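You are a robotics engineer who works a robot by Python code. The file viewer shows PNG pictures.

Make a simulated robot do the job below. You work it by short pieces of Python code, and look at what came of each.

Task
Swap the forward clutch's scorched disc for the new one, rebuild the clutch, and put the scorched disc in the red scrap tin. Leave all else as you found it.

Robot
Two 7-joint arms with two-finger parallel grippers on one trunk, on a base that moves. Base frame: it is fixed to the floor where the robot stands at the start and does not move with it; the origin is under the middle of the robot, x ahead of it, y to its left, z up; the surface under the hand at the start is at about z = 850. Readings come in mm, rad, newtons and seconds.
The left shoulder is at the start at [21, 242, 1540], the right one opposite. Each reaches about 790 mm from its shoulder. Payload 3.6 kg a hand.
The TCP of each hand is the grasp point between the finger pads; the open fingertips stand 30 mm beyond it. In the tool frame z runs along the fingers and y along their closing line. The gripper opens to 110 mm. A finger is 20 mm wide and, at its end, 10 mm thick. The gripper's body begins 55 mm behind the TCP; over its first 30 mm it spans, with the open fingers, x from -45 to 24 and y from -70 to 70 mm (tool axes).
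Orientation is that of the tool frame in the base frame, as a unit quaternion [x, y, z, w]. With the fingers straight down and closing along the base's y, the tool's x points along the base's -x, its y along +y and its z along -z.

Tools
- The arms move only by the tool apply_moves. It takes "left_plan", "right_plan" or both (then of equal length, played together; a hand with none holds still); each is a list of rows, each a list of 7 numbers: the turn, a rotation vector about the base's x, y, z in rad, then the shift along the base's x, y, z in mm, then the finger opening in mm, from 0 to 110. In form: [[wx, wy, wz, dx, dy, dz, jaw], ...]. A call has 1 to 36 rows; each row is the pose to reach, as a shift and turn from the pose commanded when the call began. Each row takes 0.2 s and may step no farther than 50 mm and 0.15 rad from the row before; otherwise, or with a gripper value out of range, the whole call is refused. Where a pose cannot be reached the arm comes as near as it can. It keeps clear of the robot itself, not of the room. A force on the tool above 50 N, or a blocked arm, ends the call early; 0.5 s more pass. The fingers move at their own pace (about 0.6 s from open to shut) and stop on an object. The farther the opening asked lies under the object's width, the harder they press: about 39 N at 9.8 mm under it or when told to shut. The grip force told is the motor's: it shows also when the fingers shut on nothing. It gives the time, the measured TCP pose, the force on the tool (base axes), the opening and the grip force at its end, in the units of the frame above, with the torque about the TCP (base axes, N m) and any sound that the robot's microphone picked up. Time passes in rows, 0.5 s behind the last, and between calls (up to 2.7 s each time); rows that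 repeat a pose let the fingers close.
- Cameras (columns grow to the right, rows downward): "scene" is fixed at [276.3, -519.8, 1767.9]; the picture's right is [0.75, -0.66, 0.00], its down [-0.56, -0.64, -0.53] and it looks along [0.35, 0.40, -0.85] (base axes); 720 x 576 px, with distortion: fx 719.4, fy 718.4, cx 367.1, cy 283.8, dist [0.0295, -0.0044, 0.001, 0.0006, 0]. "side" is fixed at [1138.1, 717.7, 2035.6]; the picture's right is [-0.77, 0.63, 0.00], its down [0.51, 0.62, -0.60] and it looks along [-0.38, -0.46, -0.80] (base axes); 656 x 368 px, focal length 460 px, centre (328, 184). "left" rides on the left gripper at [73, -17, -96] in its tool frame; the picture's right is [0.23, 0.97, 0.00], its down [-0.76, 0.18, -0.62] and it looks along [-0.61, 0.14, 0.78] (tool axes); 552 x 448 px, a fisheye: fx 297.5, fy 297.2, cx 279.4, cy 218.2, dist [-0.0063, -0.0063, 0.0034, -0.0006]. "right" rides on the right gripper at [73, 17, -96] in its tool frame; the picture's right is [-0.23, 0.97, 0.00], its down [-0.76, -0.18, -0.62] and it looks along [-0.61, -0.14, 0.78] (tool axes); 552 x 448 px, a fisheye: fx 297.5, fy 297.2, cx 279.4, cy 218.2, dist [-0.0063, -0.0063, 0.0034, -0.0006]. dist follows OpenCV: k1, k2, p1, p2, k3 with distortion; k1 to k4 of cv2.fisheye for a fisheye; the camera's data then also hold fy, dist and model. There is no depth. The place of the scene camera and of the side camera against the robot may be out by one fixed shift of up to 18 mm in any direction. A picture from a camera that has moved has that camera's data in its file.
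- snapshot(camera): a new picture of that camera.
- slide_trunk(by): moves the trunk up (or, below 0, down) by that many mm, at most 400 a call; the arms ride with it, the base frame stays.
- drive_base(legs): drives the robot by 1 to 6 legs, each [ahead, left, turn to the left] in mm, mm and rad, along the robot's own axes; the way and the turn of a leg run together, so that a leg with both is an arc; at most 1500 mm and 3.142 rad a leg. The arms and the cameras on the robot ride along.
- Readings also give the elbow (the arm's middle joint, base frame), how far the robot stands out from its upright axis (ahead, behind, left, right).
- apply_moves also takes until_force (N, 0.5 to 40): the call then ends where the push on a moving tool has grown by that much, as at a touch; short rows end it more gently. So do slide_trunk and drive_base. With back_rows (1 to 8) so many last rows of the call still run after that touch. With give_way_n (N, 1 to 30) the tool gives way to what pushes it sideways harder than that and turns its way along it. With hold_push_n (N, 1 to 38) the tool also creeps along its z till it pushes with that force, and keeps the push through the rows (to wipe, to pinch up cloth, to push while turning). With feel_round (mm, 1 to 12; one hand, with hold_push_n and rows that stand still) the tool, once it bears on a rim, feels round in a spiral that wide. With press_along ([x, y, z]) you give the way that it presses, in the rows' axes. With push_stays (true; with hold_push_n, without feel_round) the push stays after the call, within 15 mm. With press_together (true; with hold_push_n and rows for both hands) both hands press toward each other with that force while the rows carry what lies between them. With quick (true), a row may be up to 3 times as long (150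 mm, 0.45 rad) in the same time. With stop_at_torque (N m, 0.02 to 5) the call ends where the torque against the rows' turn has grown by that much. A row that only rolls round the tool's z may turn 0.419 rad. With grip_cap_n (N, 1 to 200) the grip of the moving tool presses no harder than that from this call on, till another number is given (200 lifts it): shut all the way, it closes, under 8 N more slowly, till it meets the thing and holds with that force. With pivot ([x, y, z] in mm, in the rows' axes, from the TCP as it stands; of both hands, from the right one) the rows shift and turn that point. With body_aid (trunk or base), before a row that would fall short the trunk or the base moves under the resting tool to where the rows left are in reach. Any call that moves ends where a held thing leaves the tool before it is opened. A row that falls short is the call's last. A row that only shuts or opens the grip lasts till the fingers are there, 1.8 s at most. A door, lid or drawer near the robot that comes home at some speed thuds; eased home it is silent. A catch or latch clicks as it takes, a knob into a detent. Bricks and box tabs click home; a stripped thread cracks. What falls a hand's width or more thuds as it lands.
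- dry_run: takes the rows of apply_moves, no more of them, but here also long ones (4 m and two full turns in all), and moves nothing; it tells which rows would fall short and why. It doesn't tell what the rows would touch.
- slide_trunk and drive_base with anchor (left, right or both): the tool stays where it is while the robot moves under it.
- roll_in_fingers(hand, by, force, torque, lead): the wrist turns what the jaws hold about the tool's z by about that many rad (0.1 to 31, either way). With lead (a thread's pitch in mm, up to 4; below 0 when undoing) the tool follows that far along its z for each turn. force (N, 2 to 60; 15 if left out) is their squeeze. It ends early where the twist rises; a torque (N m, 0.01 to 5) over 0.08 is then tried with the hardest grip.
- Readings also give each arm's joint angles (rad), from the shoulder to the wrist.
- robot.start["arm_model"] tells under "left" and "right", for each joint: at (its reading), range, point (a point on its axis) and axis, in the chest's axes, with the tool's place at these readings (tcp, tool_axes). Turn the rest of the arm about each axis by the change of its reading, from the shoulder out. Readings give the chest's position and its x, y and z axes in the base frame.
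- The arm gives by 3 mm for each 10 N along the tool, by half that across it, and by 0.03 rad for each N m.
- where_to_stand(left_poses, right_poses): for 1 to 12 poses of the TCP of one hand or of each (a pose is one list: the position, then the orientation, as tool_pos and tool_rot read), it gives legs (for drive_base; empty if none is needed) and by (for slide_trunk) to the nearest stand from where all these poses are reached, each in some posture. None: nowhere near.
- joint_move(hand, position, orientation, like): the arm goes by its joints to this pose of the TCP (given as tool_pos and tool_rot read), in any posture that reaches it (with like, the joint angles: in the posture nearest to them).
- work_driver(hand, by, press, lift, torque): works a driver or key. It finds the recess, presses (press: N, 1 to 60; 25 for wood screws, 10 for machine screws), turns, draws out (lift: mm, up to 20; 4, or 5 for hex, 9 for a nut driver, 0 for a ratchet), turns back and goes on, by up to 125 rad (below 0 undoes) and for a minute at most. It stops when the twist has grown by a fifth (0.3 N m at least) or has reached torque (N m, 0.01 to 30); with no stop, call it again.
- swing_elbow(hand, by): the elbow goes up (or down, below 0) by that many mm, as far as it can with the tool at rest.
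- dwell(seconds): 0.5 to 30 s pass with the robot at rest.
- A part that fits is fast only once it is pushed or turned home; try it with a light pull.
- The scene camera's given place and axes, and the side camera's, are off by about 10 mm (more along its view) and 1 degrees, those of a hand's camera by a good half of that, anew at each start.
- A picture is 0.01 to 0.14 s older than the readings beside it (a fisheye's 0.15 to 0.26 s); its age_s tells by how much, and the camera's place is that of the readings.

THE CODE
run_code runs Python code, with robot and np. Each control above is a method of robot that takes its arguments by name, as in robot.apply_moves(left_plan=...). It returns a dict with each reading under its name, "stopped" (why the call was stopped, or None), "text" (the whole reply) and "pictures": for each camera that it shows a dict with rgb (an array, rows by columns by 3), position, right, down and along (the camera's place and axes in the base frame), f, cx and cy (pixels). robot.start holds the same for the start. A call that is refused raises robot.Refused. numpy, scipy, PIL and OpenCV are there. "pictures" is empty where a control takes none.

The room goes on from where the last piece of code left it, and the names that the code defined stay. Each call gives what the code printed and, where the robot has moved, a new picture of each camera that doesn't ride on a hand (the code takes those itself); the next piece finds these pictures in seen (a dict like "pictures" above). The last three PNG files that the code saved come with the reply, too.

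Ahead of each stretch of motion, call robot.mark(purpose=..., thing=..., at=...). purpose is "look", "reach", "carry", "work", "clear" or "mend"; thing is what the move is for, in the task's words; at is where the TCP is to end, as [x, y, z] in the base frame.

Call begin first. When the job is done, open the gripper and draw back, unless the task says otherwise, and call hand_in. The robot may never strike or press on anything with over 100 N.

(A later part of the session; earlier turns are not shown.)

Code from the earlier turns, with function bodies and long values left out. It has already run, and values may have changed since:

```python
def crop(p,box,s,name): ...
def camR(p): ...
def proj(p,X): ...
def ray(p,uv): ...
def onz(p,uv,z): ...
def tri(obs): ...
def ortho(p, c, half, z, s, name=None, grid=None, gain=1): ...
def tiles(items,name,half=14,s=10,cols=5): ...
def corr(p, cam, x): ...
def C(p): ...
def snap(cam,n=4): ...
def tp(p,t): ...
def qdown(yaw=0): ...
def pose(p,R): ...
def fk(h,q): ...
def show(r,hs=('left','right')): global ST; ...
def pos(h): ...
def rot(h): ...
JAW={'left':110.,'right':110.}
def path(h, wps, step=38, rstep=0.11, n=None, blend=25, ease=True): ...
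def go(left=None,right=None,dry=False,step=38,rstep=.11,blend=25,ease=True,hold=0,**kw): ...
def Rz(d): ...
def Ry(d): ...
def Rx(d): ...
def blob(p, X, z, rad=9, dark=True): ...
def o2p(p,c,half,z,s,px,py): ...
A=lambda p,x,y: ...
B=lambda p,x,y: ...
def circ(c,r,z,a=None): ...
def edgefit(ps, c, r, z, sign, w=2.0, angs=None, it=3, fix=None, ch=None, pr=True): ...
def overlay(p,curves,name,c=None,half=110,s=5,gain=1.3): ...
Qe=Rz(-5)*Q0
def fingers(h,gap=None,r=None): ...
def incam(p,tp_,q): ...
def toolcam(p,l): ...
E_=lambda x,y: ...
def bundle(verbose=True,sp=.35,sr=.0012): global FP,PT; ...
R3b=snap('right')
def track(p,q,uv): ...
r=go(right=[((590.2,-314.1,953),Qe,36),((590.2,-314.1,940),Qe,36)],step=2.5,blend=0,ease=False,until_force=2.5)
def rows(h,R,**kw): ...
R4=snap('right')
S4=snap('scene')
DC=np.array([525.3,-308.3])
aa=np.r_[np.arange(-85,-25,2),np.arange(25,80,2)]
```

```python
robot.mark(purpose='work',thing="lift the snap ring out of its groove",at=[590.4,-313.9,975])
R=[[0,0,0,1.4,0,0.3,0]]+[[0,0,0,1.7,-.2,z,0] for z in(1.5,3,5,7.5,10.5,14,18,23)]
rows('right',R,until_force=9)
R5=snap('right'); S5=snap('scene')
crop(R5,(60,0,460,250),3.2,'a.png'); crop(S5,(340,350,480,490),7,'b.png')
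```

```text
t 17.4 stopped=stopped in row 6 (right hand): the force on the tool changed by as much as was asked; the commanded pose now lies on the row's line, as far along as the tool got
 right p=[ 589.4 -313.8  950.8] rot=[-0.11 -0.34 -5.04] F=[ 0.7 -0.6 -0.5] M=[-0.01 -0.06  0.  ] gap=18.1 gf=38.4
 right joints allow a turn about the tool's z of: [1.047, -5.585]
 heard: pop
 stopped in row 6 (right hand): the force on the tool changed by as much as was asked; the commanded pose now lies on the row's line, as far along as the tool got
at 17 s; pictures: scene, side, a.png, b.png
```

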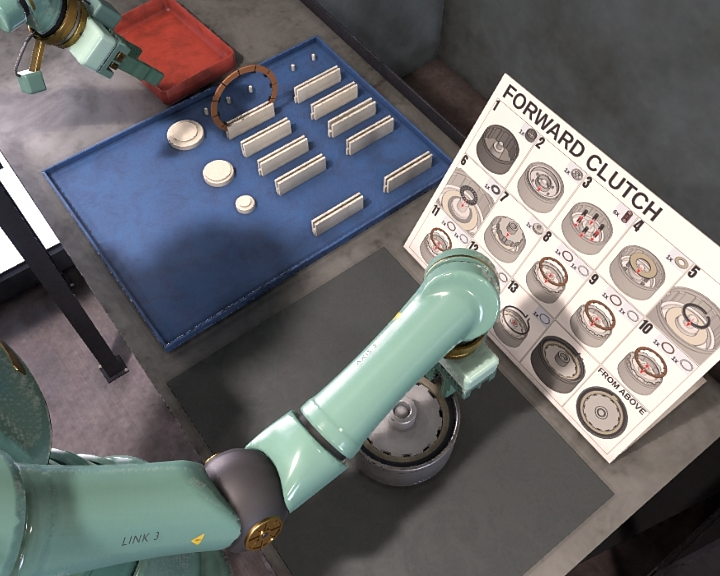

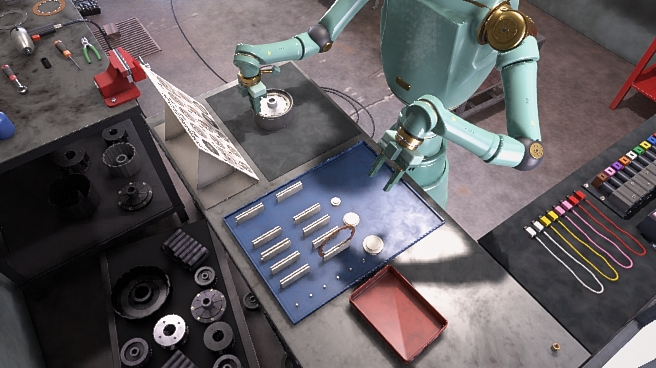

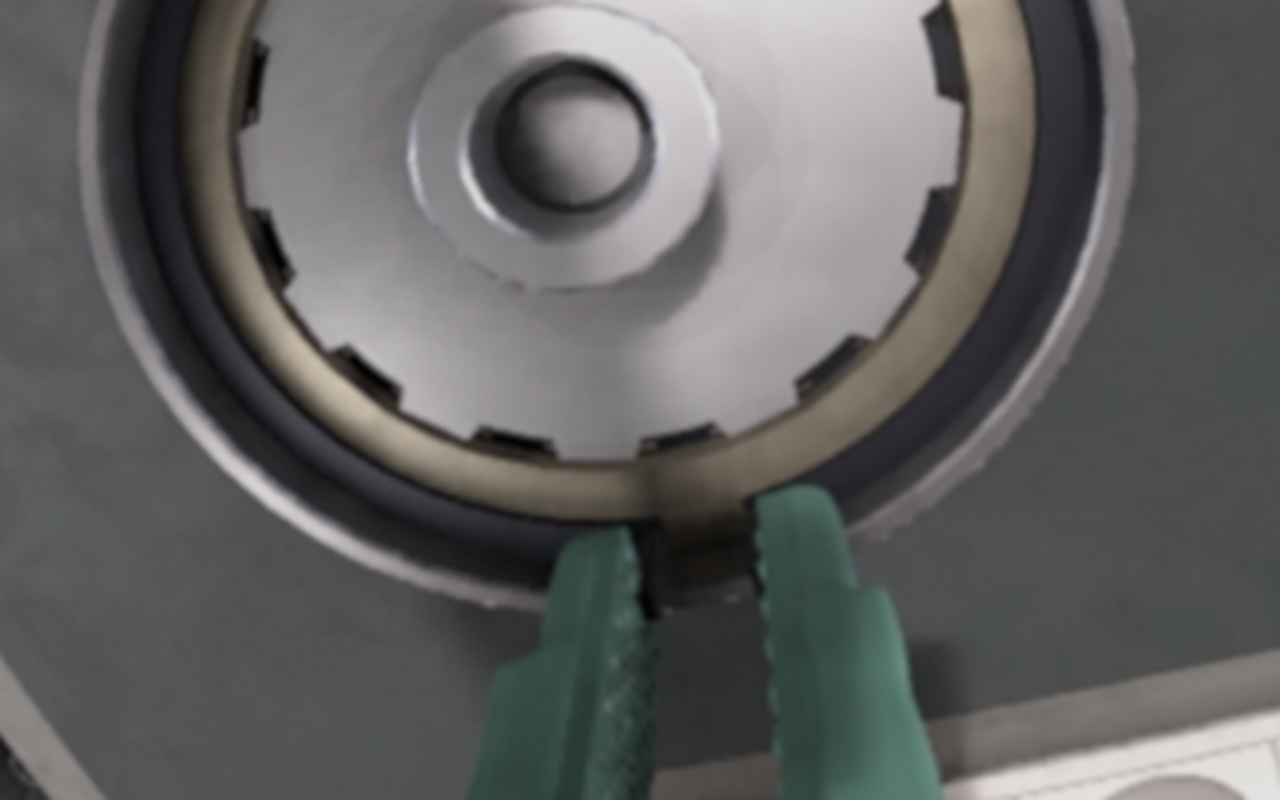

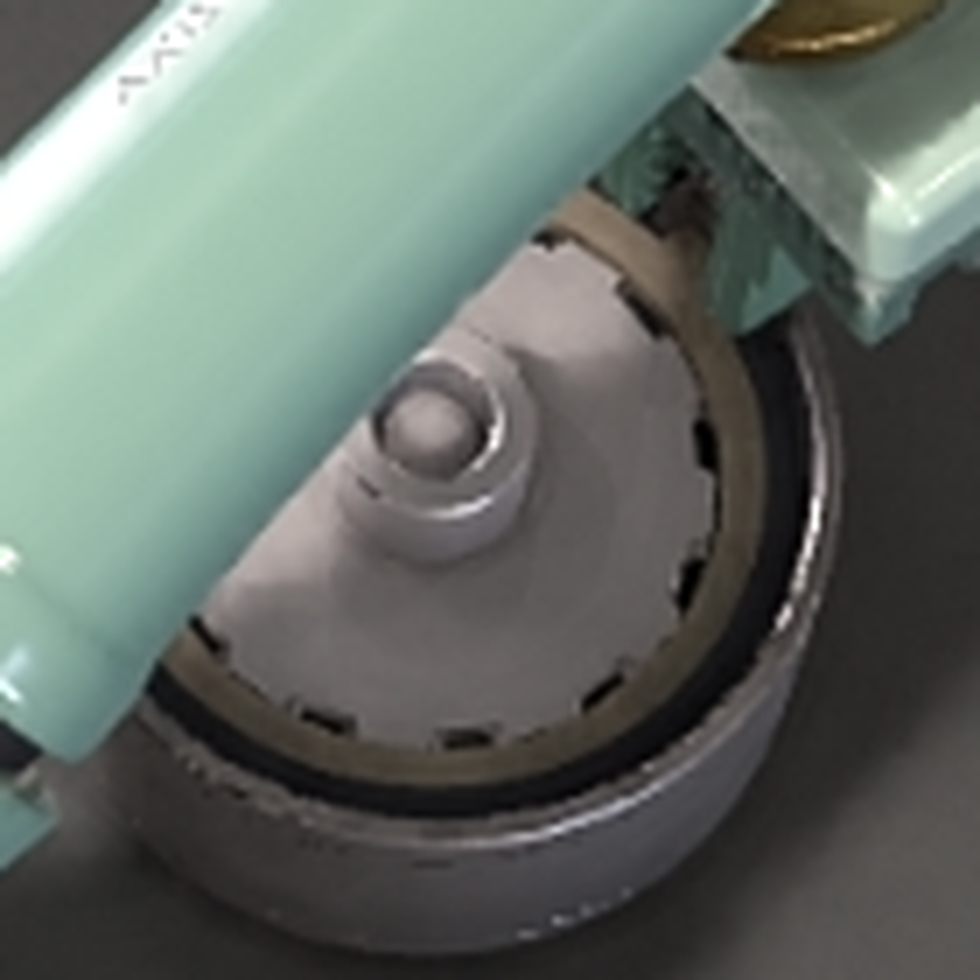

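```python
R=[[0,0,0,0.3,0,z,0] for z in(1.5,3.5,6,9,13,18,23,28,33)]
rows('right',R,until_force=14)
R6=snap('right'); S6=snap('scene'); D6=snap('side')
crop(R6,(60,0,460,250),3.2,'a.png'); crop(S6,(340,350,480,490),7,'b.png'); crop(D6,(230,60,320,150),10,'c.png')
```

```text
t 19.7 stopped=None
 right p=[ 589.6 -312.7  984.4] rot=[-0.11 -0.34 -5.04] F=[ 0.2 -0.7 -0.5] M=[-0.01 -0.03 -0.01] gap=18.1 gf=38.2
 right joints allow a turn about the tool's z of: [1.222, -5.585]
at 20 s; pictures: scene, side, a.png, b.png, c.png
```

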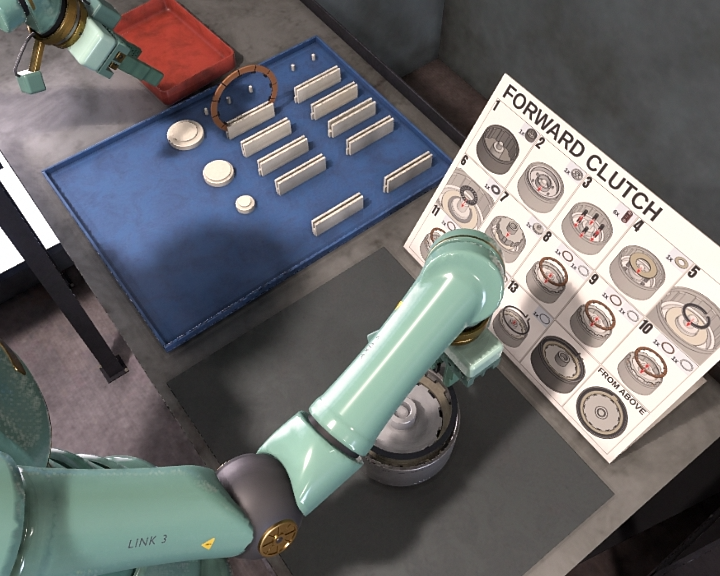

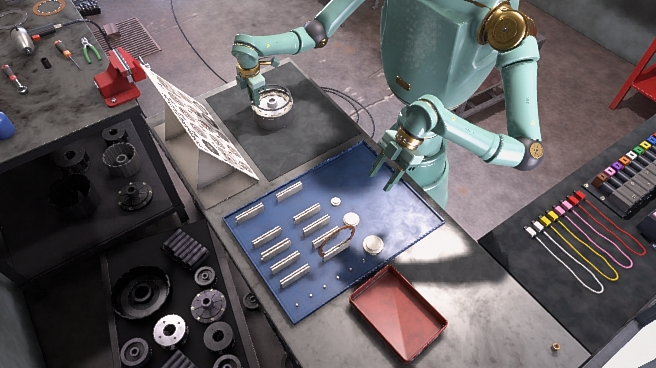

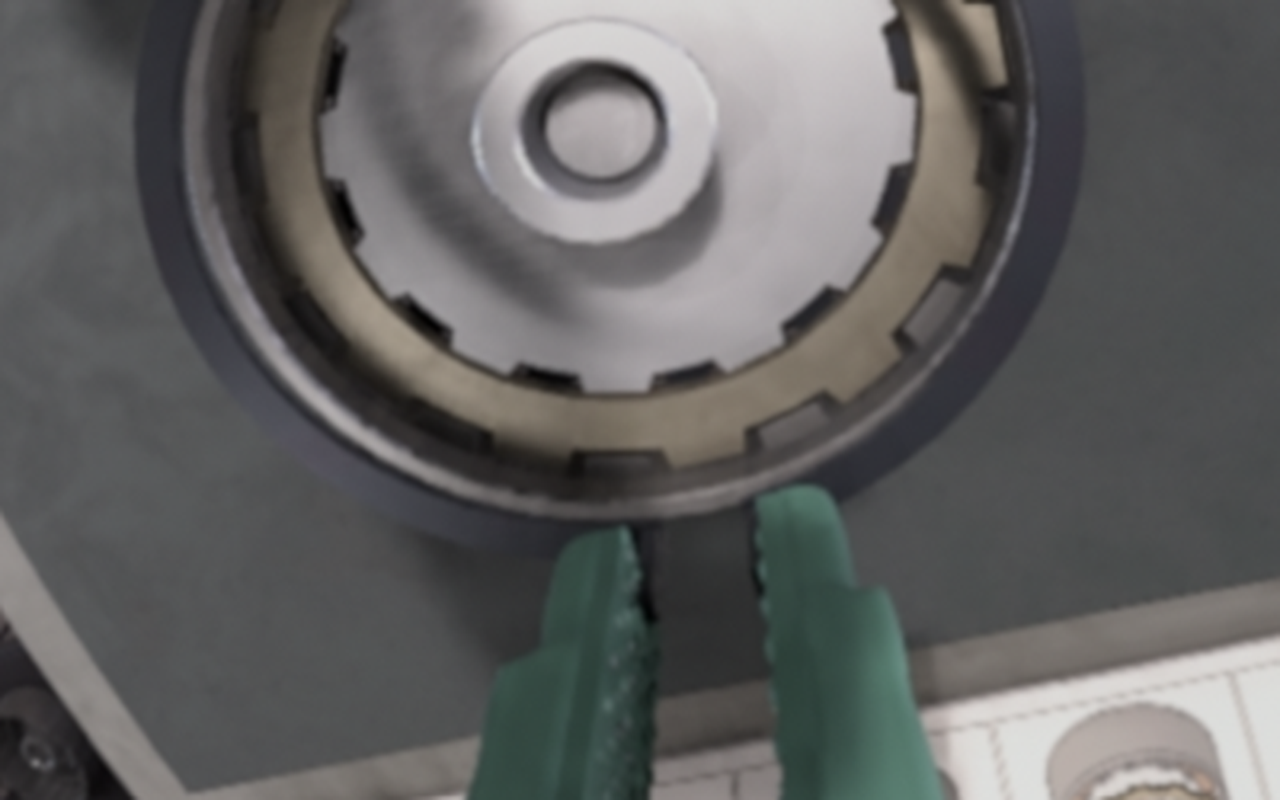

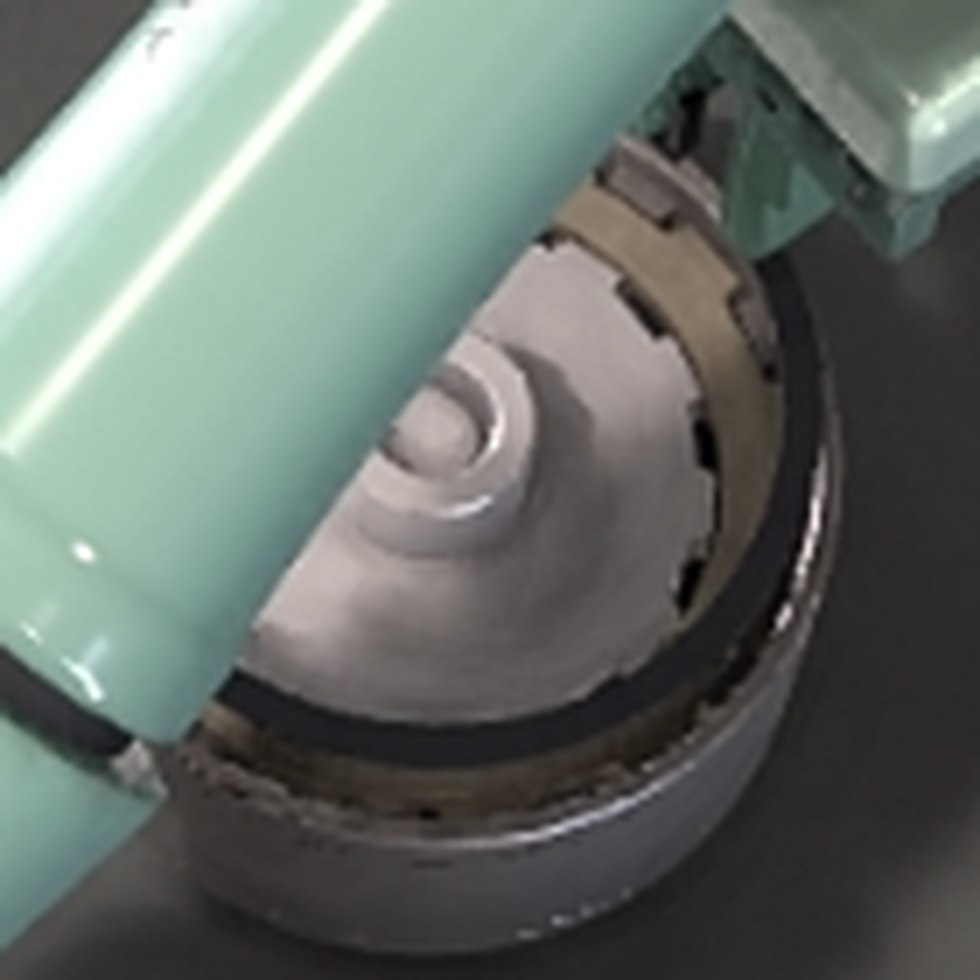

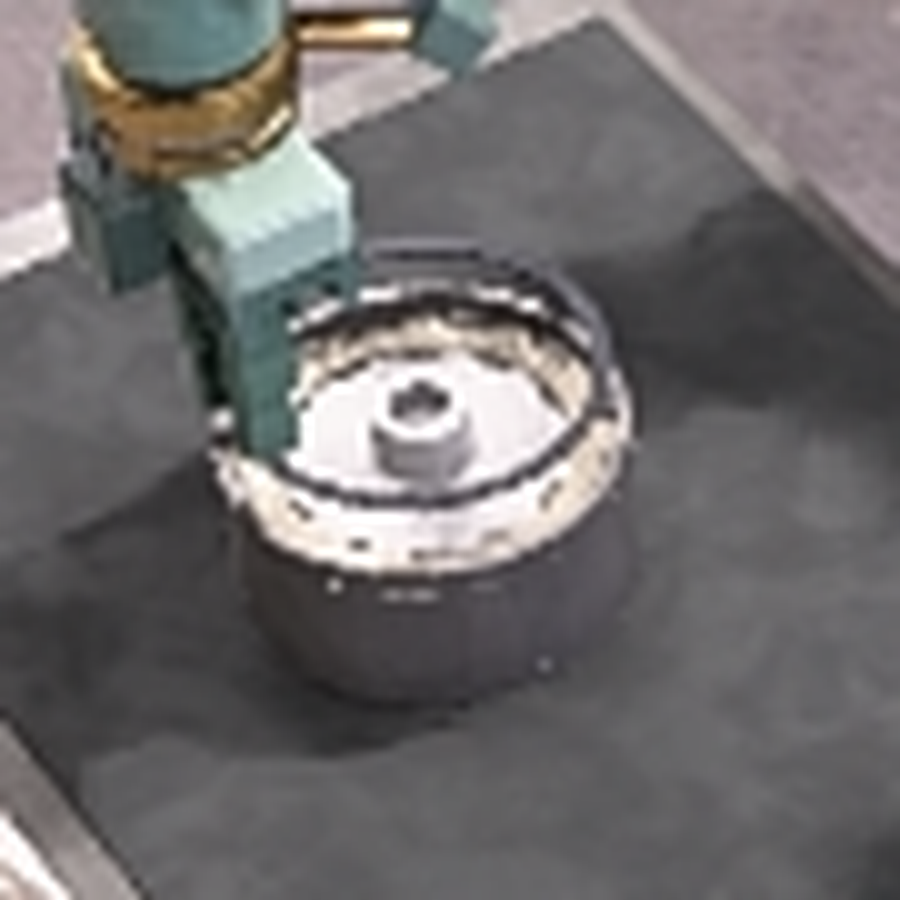

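```python
SR=np.array([452,-436.])
robot.mark(purpose='carry',thing="the snap ring, to the mat",at=[452,-436,895])
w=[((580,-322,996),Qe,0),((470,-428,975),Qe,0),((*SR,945),Qe,0),((*SR,901),Qe,0)]
go(right=w,dry=True,step=32)
```

```text
10 every row is in reach
at 20 s; pictures: scene, side
```

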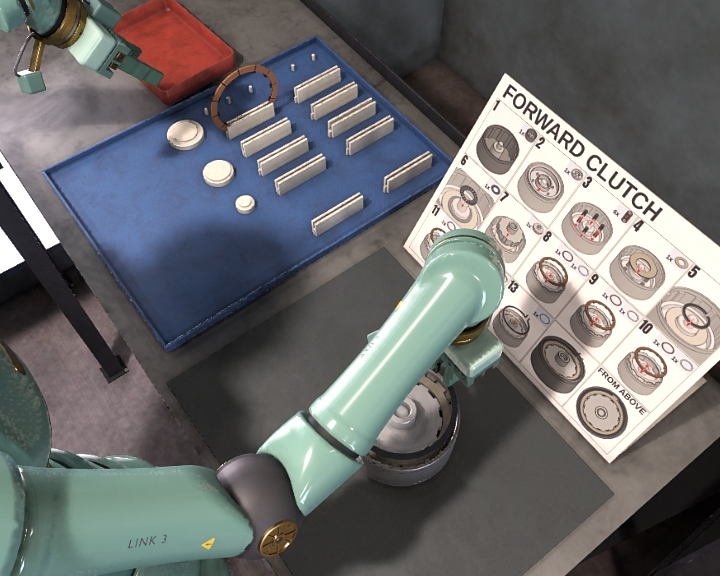

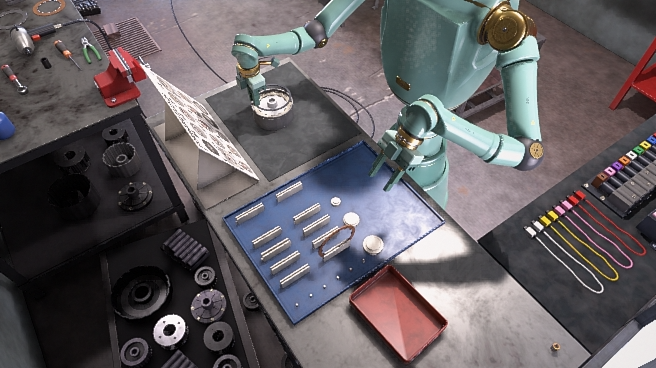

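```python
go(right=w,step=32)
r=go(right=[((*SR,888),Qe,0)],step=2.2,blend=0,ease=False,until_force=2.5)
R7=snap('right'); S7=snap('scene'); crop(R7,(0,0,552,300),2.4,'a.png')
```

```text
t 22.1 stopped=None
 right p=[ 452.7 -436.6  901.5] rot=[ 0.    0.11 -5.04] F=[ 0.7 -0.2 -0.9] M=[-0.01 -0.04 -0.01] gap=18.1 gf=37.6
 right joints allow a turn about the tool's z of: [1.571, -5.236]
t 23.7 stopped=stopped in row 5 (right hand): the force on the tool changed by as much as was asked; the commanded pose now lies on the row's line, as far along as the tool got
 right p=[ 453.6 -436.7  894.5] rot=[ 0.11  0.11 -5.04] F=[-0.2 -0.3 -0.5] M=[ 0.   -0.05 -0.02] gap=18.1 gf=37.7
 right joints allow a turn about the tool's z of: [1.571, -5.236]
 stopped in row 5 (right hand): the force on the tool changed by as much as was asked; the commanded pose now lies on the row's line, as far along as the tool got
at 24 s; pictures: scene, side, a.png
```

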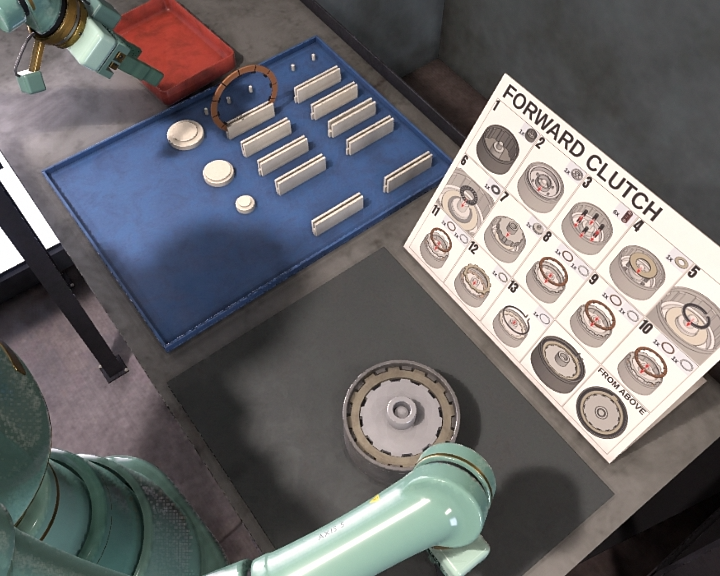

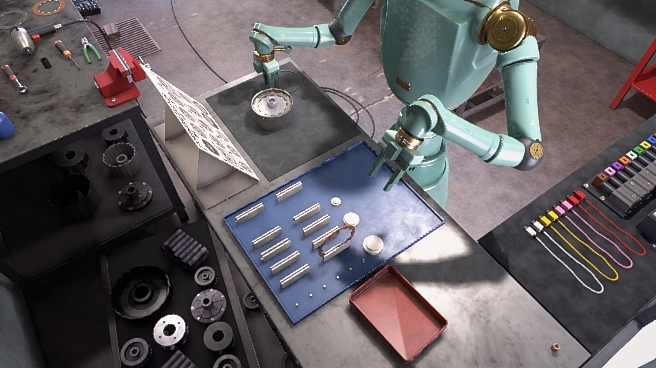

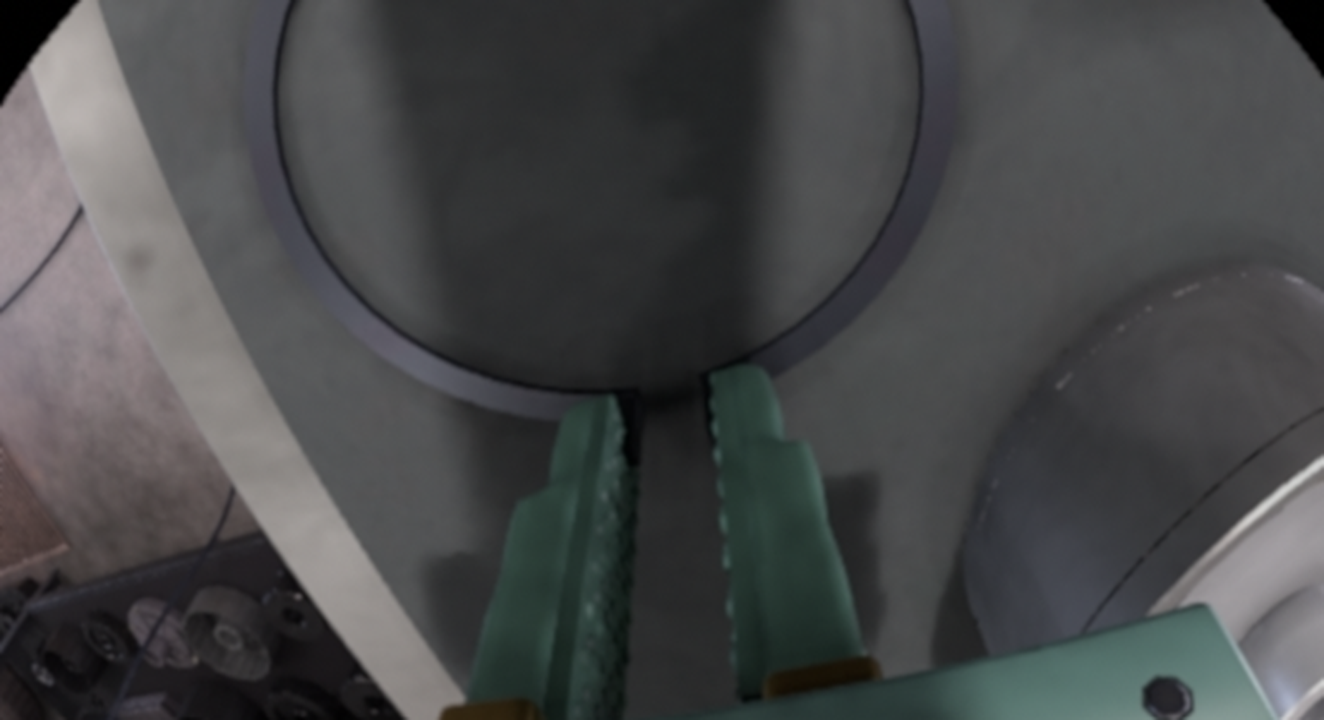

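```python
SRpose=pos('right').copy()
ortho(C(S7),DC,85,906.5,7,'a.png',10,gain=1.3)
robot.mark(purpose='clear',thing="the snap ring",at=[453,-436,925])
rows('right',[[0,0,0,0,0,0,28],[0,0,0,0,0,0,34]])
robot.mark(purpose='reach',thing="the clutch hub",at=[525.3,-308.3,939])
w=[((454,-436,955),Qe,42),((475,-395,985),Qe,52),((522,-315,985),Qe,58),((525.3,-308.3,966),Qe,58)]
go(right=w,step=34,hold=1)
R8=snap('right'); print(R8['position'])
ortho(C(R8),DC,85,906.5,7,'b.png',10,gain=1.3)
overlay(R8,[circ(DC,68,918.6),circ(DC,73,918.6),circ(DC,18,928.3),fingers('right')],'c.png',(280,170),half=170,s=4)
```

```text
t 24.6 stopped=None
 right p=[ 452.1 -437.4  893.7] rot=[ 0.11  0.11 -5.04] F=[-0.5  0.6  0.2] M=[-0.03 -0.01  0.01] gap=34.0 gf=0.2
 left_mean force: [-0.12, -0.34, -0.04]
 right_mean force: [0.11, 0.21, -0.21]
 right joints allow a turn about the tool's z of: [1.571, -5.236]
t 26.9 stopped=None
 right p=[ 524.6 -308.4  966.3] rot=[ 0.11  0.11 -5.04] F=[-0.2  0.7  0.4] M=[ 0.01  0.   -0.02] gap=57.3 gf=0.1
 right joints allow a turn about the tool's z of: [1.047, -5.585]
[ 453.8 -285.5 1061.3]
at 27 s; pictures: scene, side, a.png, b.png, c.png
```

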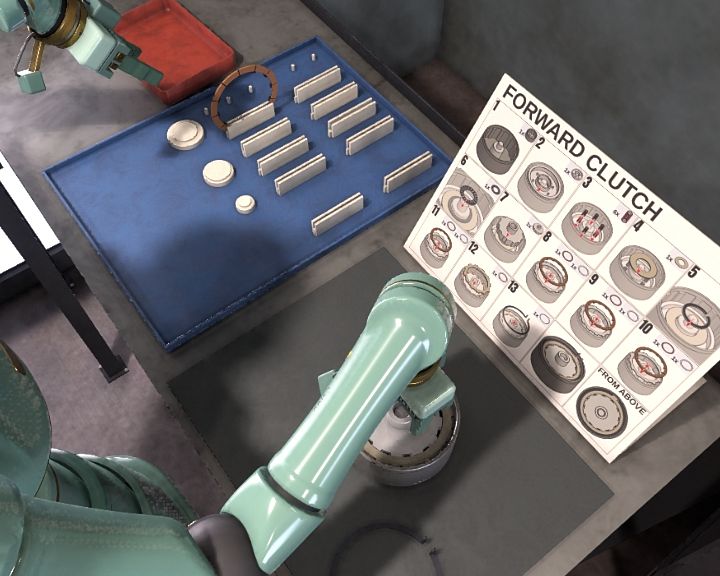

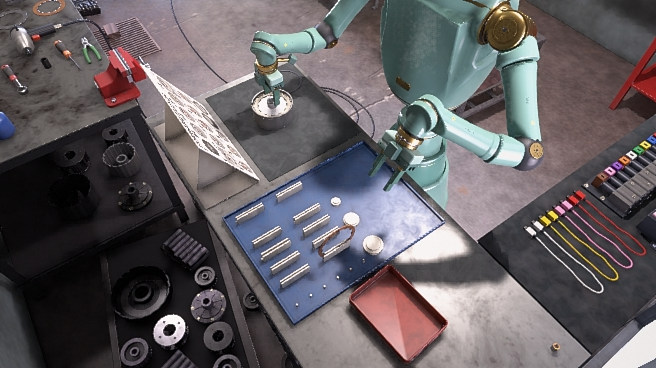

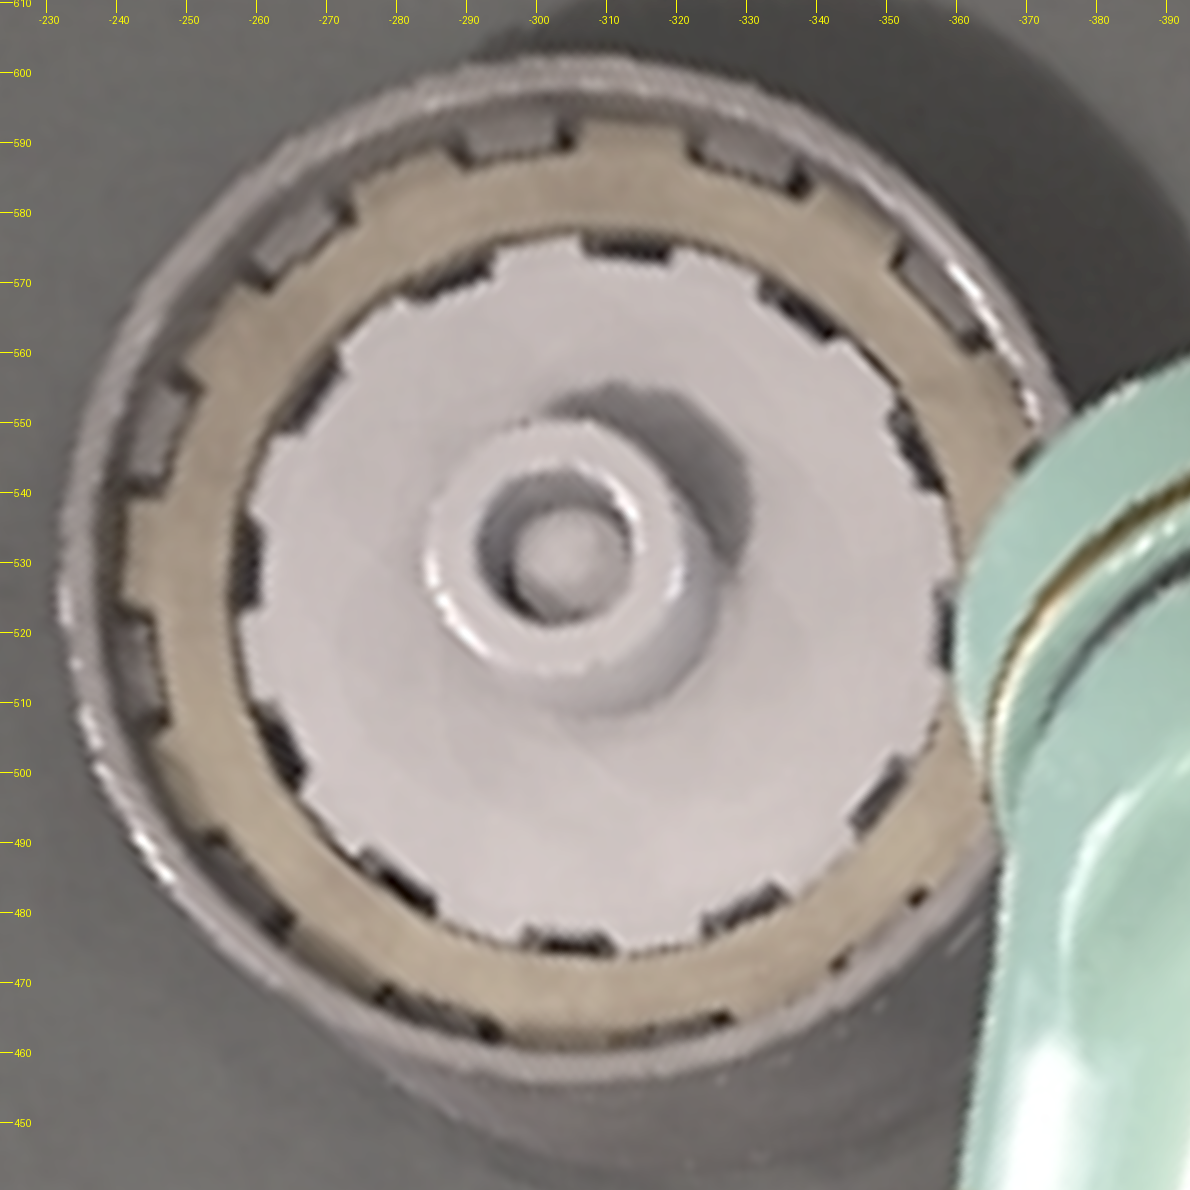

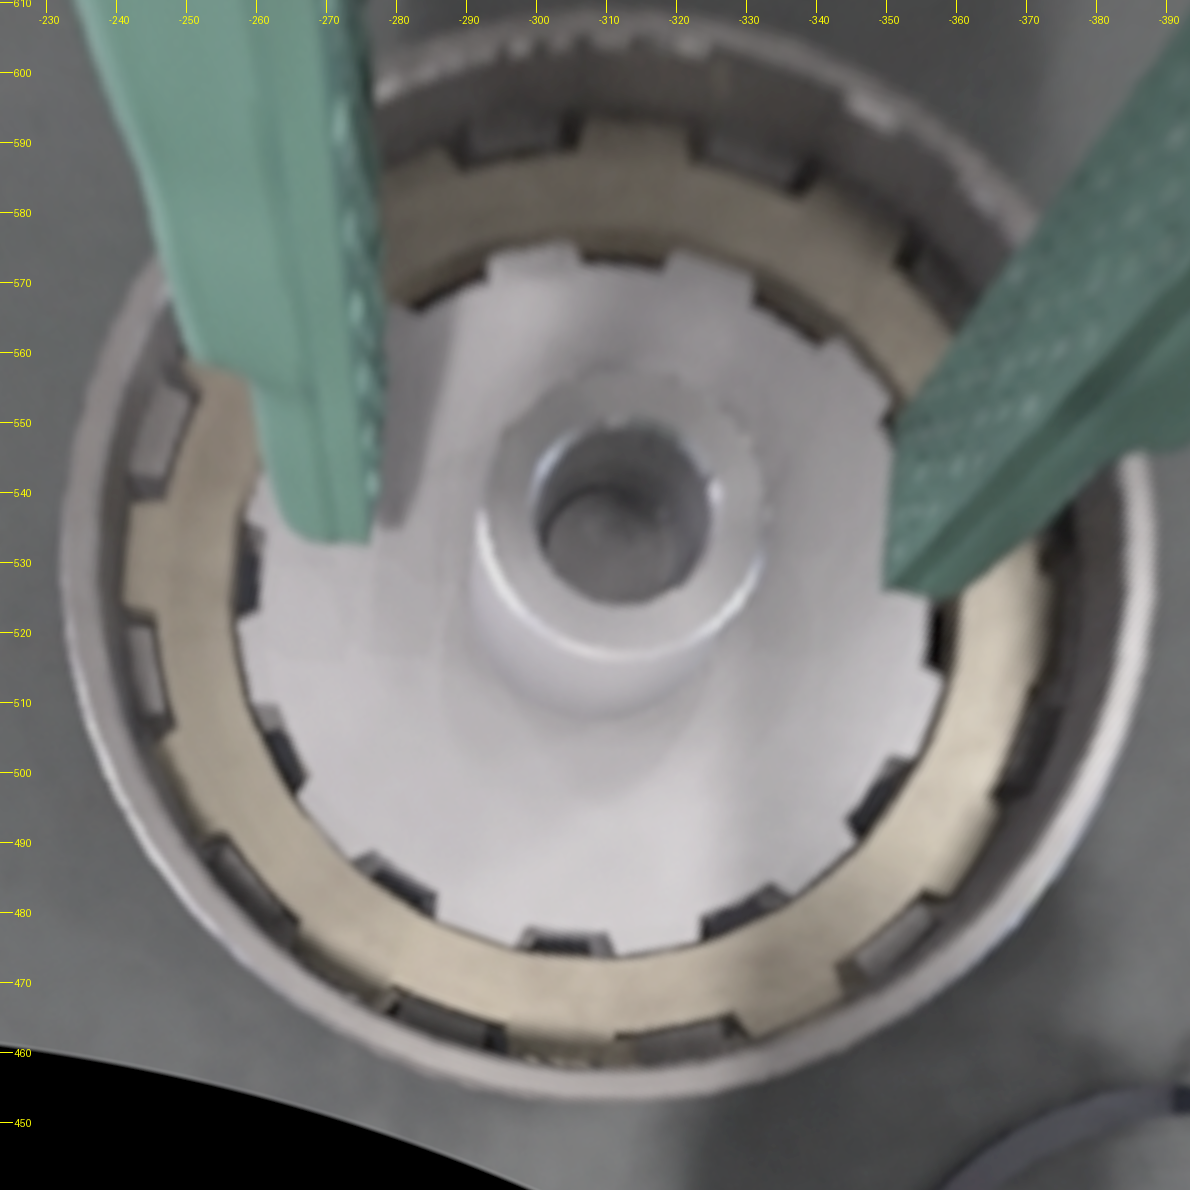

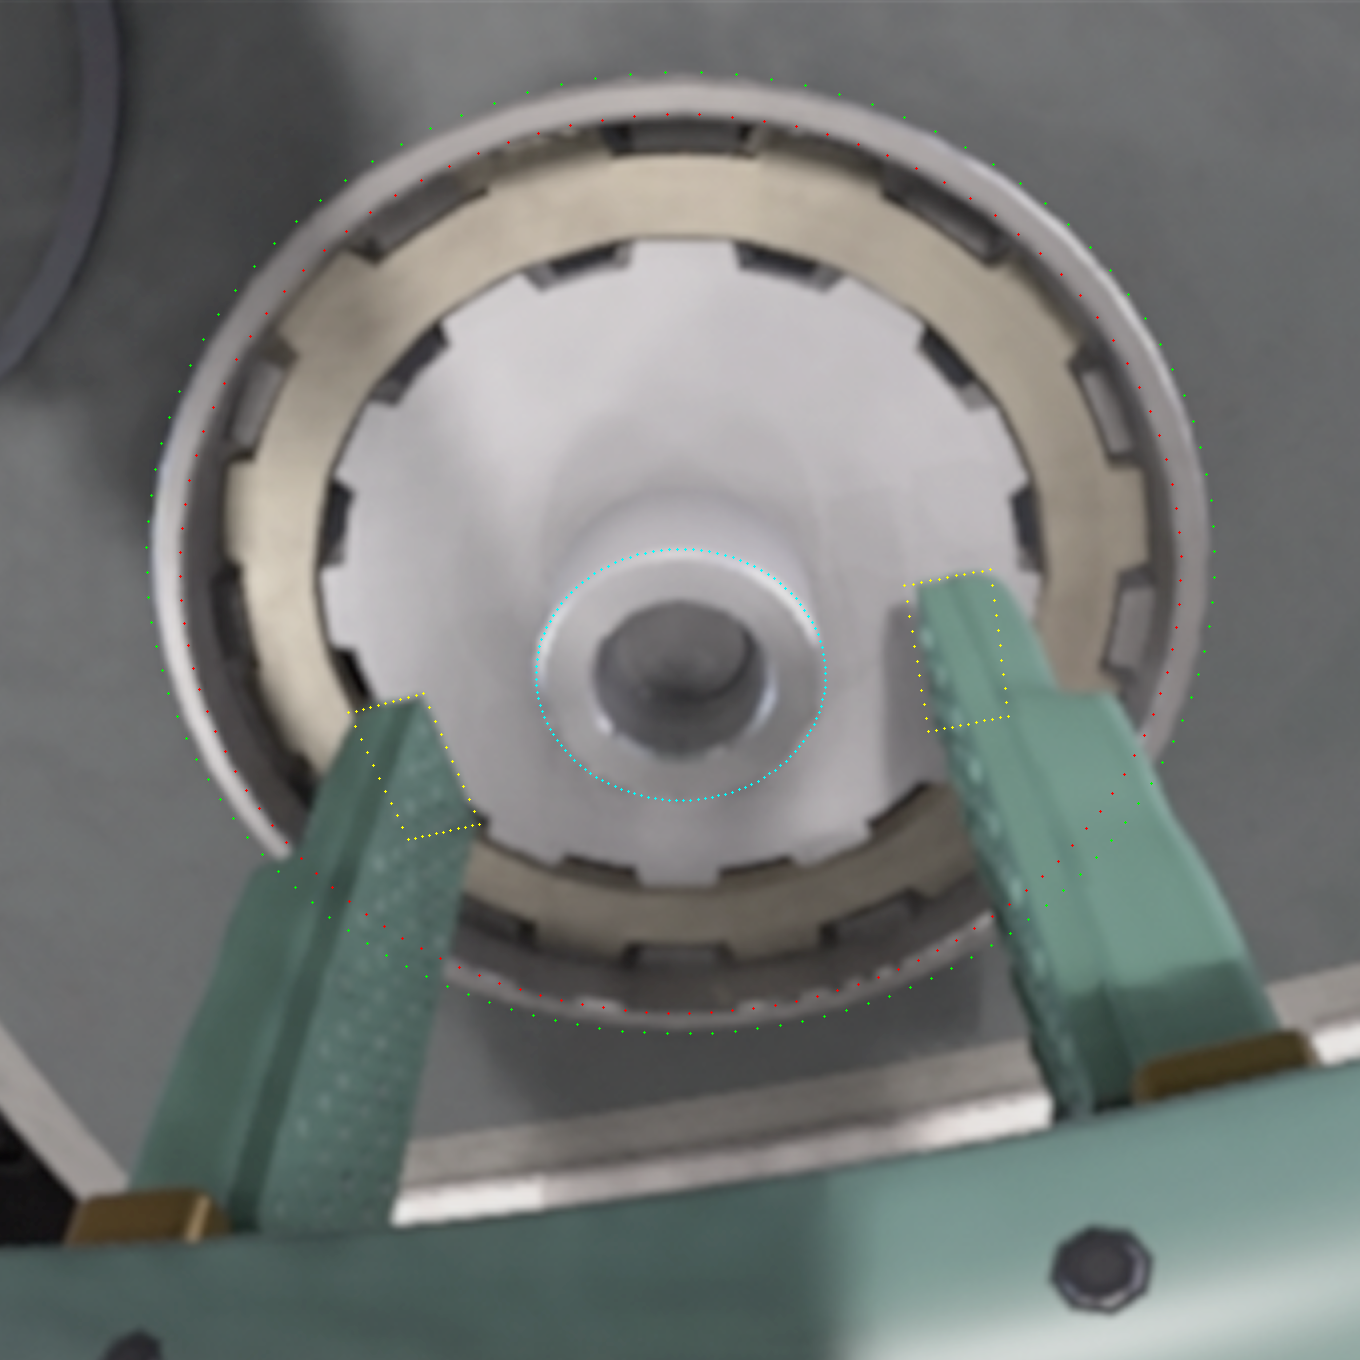

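```python
go(right=[((525.2,-308.3,940),Qe,48)],step=14,blend=0)
rows('right',[[0,0,0,0,0,0,20],[0,0,0,0,0,0,20]])
HUBpose=pos('right').copy()
robot.mark(purpose='carry',thing="the clutch hub, out to the mat",at=[540,-470,915])
r=rows('right',[[0,0,0,0,0,z,20] for z in(1.5,4,8,13,18,23,28,33,38)],until_force=14)
R9=snap('right'); S9=snap('scene'); D9=snap('side')
crop(R9,(100,0,460,300),3.2,'a.png'); crop(S9,(330,350,480,490),7,'b.png'); crop(D9,(230,60,320,150),10,'c.png')
```

```text
t 28.4 stopped=None
 right p=[ 527.  -308.6  940. ] rot=[-0.23 -0.34 -4.81] F=[ 0.2  0.4 -0.2] M=[-0.01  0.02  0.  ] gap=48.4 gf=0.2
 right joints allow a turn about the tool's z of: [1.222, -5.585]
t 29.1 stopped=None
 right p=[ 526.5 -309.1  940. ] rot=[-0.23 -0.46 -4.81] F=[ 3.1 -1.5  1.5] M=[ 0.02 -0.06 -0.02] gap=35.6 gf=38.9
 left_mean force: [0.05, 0.35, 0.19]
 right_mean force: [1.38, -1.03, 0.46]
 right joints allow a turn about the tool's z of: [1.222, -5.585]
t 31.4 stopped=None
 right p=[ 526.7 -307.2  978.3] rot=[-0.23 -0.34 -4.81] F=[ 0.1  1.2 -5.8] M=[ 0.02 -0.02  0.  ] gap=35.6 gf=38.6
 right joints allow a turn about the tool's z of: [0.873, -5.585]
at 31 s; pictures: scene, side, a.png, b.png, c.png
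```

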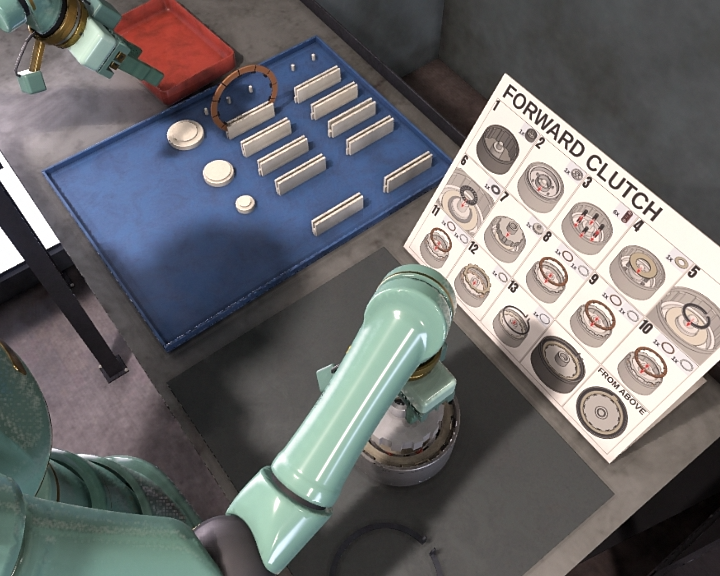

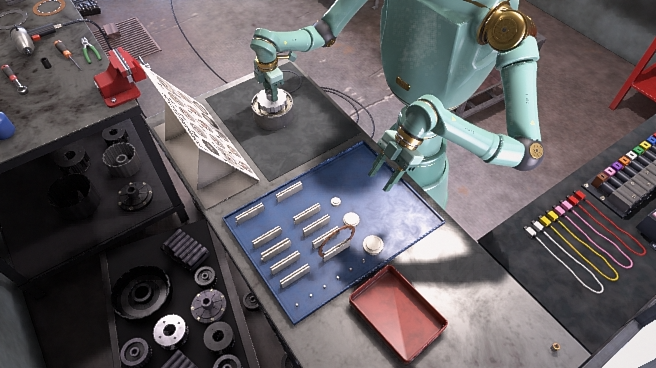

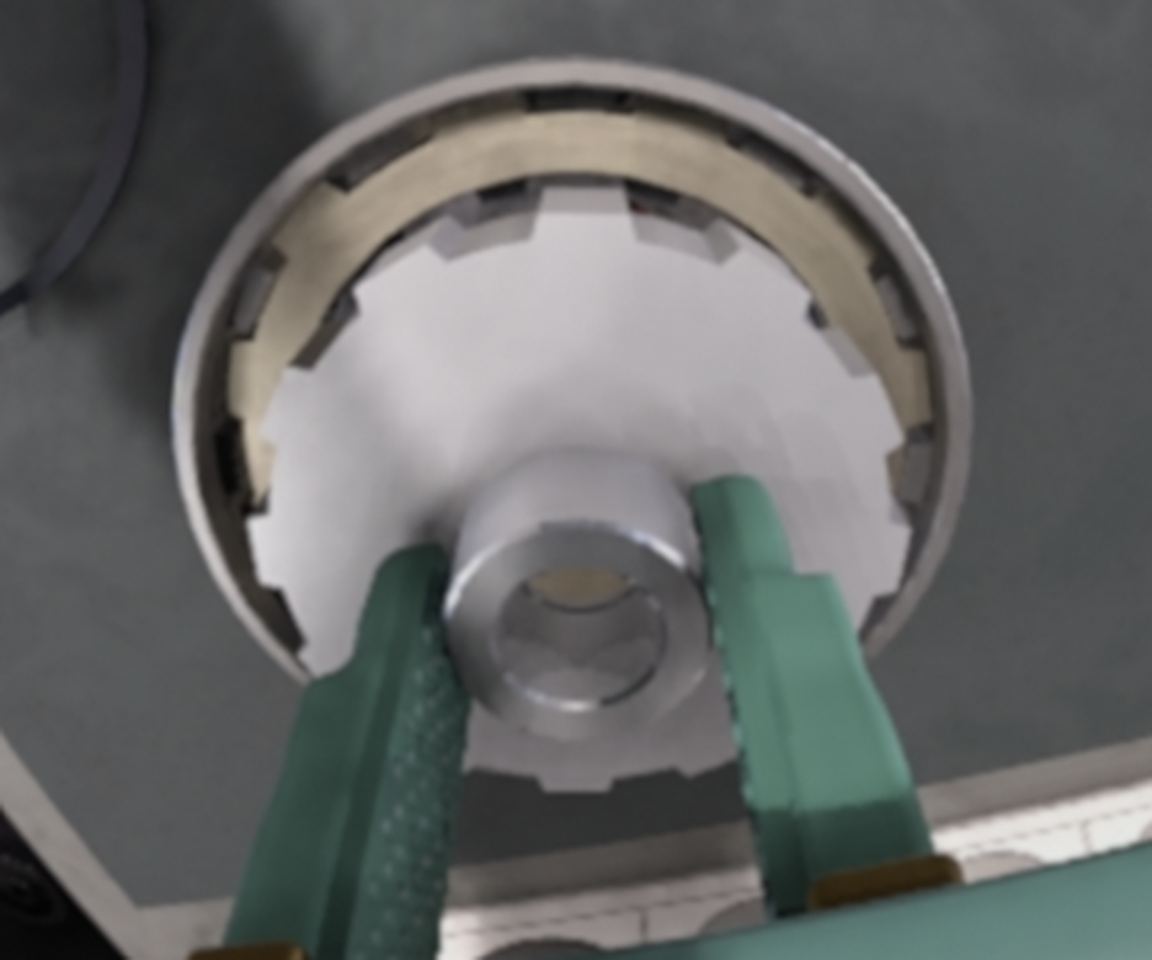

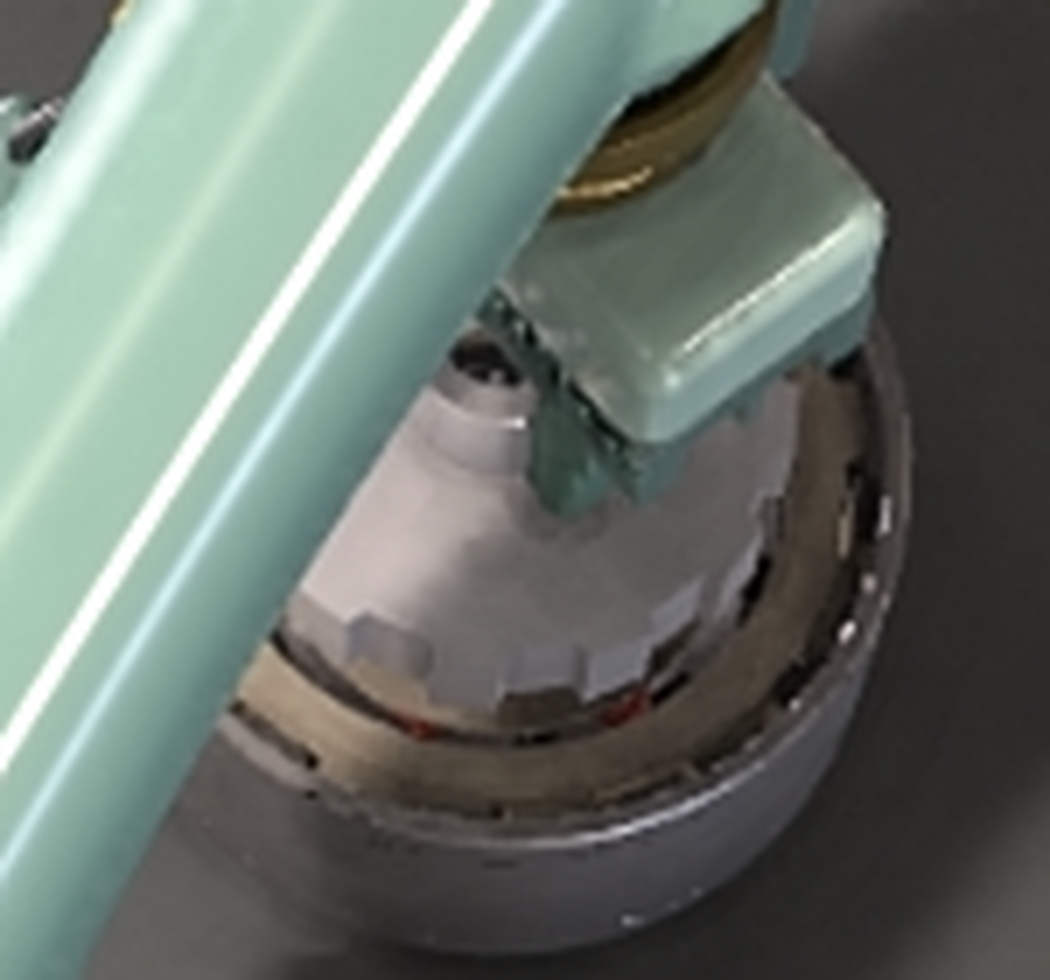

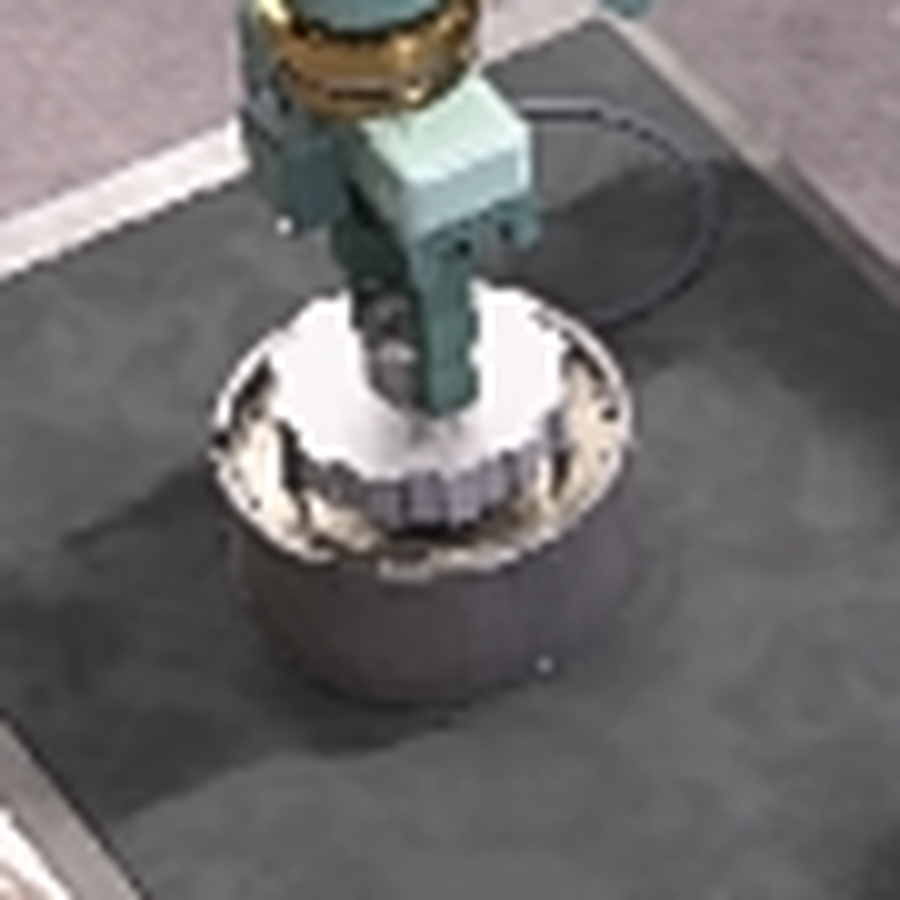

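```python
HB=np.array([545,-465.]); Qh=rot('right')
w=[((527,-310,1002),Qe,20),((540,-420,995),Qe,20),((*HB,975),Qe,20),((*HB,922),Qe,20)]
go(right=w,dry=True,step=30,blend=14); go(right=w,step=30,blend=14)
r=go(right=[((*HB,895),Qe,20)],step=2.5,blend=0,ease=False,until_force=5)
R10=snap('right'); S10=snap('scene',8); D10=snap('side',8)
crop(R10,(0,0,552,300),2.4,'a.png'); crop(S10,(330,345,475,490),8,'b.png'); crop(D10,(235,70,310,145),14,'c.png')
```

```text
10 every row is in reach
t 34.6 stopped=None
 right p=[ 545.9 -465.1  924.7] rot=[ 0.11  0.11 -4.81] F=[-0.1 -0.5 -5.5] M=[-0.01  0.03 -0.01] gap=35.6 gf=38.6
 right joints allow a turn about the tool's z of: [1.222, -5.236]
t 36.5 stopped=stopped in row 7 (right hand): the force on the tool changed by as much as was asked; the commanded pose now lies on the row's line, as far along as the tool got
 right p=[ 543.9 -464.6  911.8] rot=[-0.11  0.   -5.27] F=[-1.2 -0.6 -3.1] M=[-0.03 -0.08 -0.03] gap=35.6 gf=39.4
 right joints allow a turn about the tool's z of: [1.222, -5.236]
 stopped in row 7 (right hand): the force on the tool changed by as much as was asked; the commanded pose now lies on the row's line, as far along as the tool got
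at 36 s; pictures: scene, side, a.png, b.png, c.png
```

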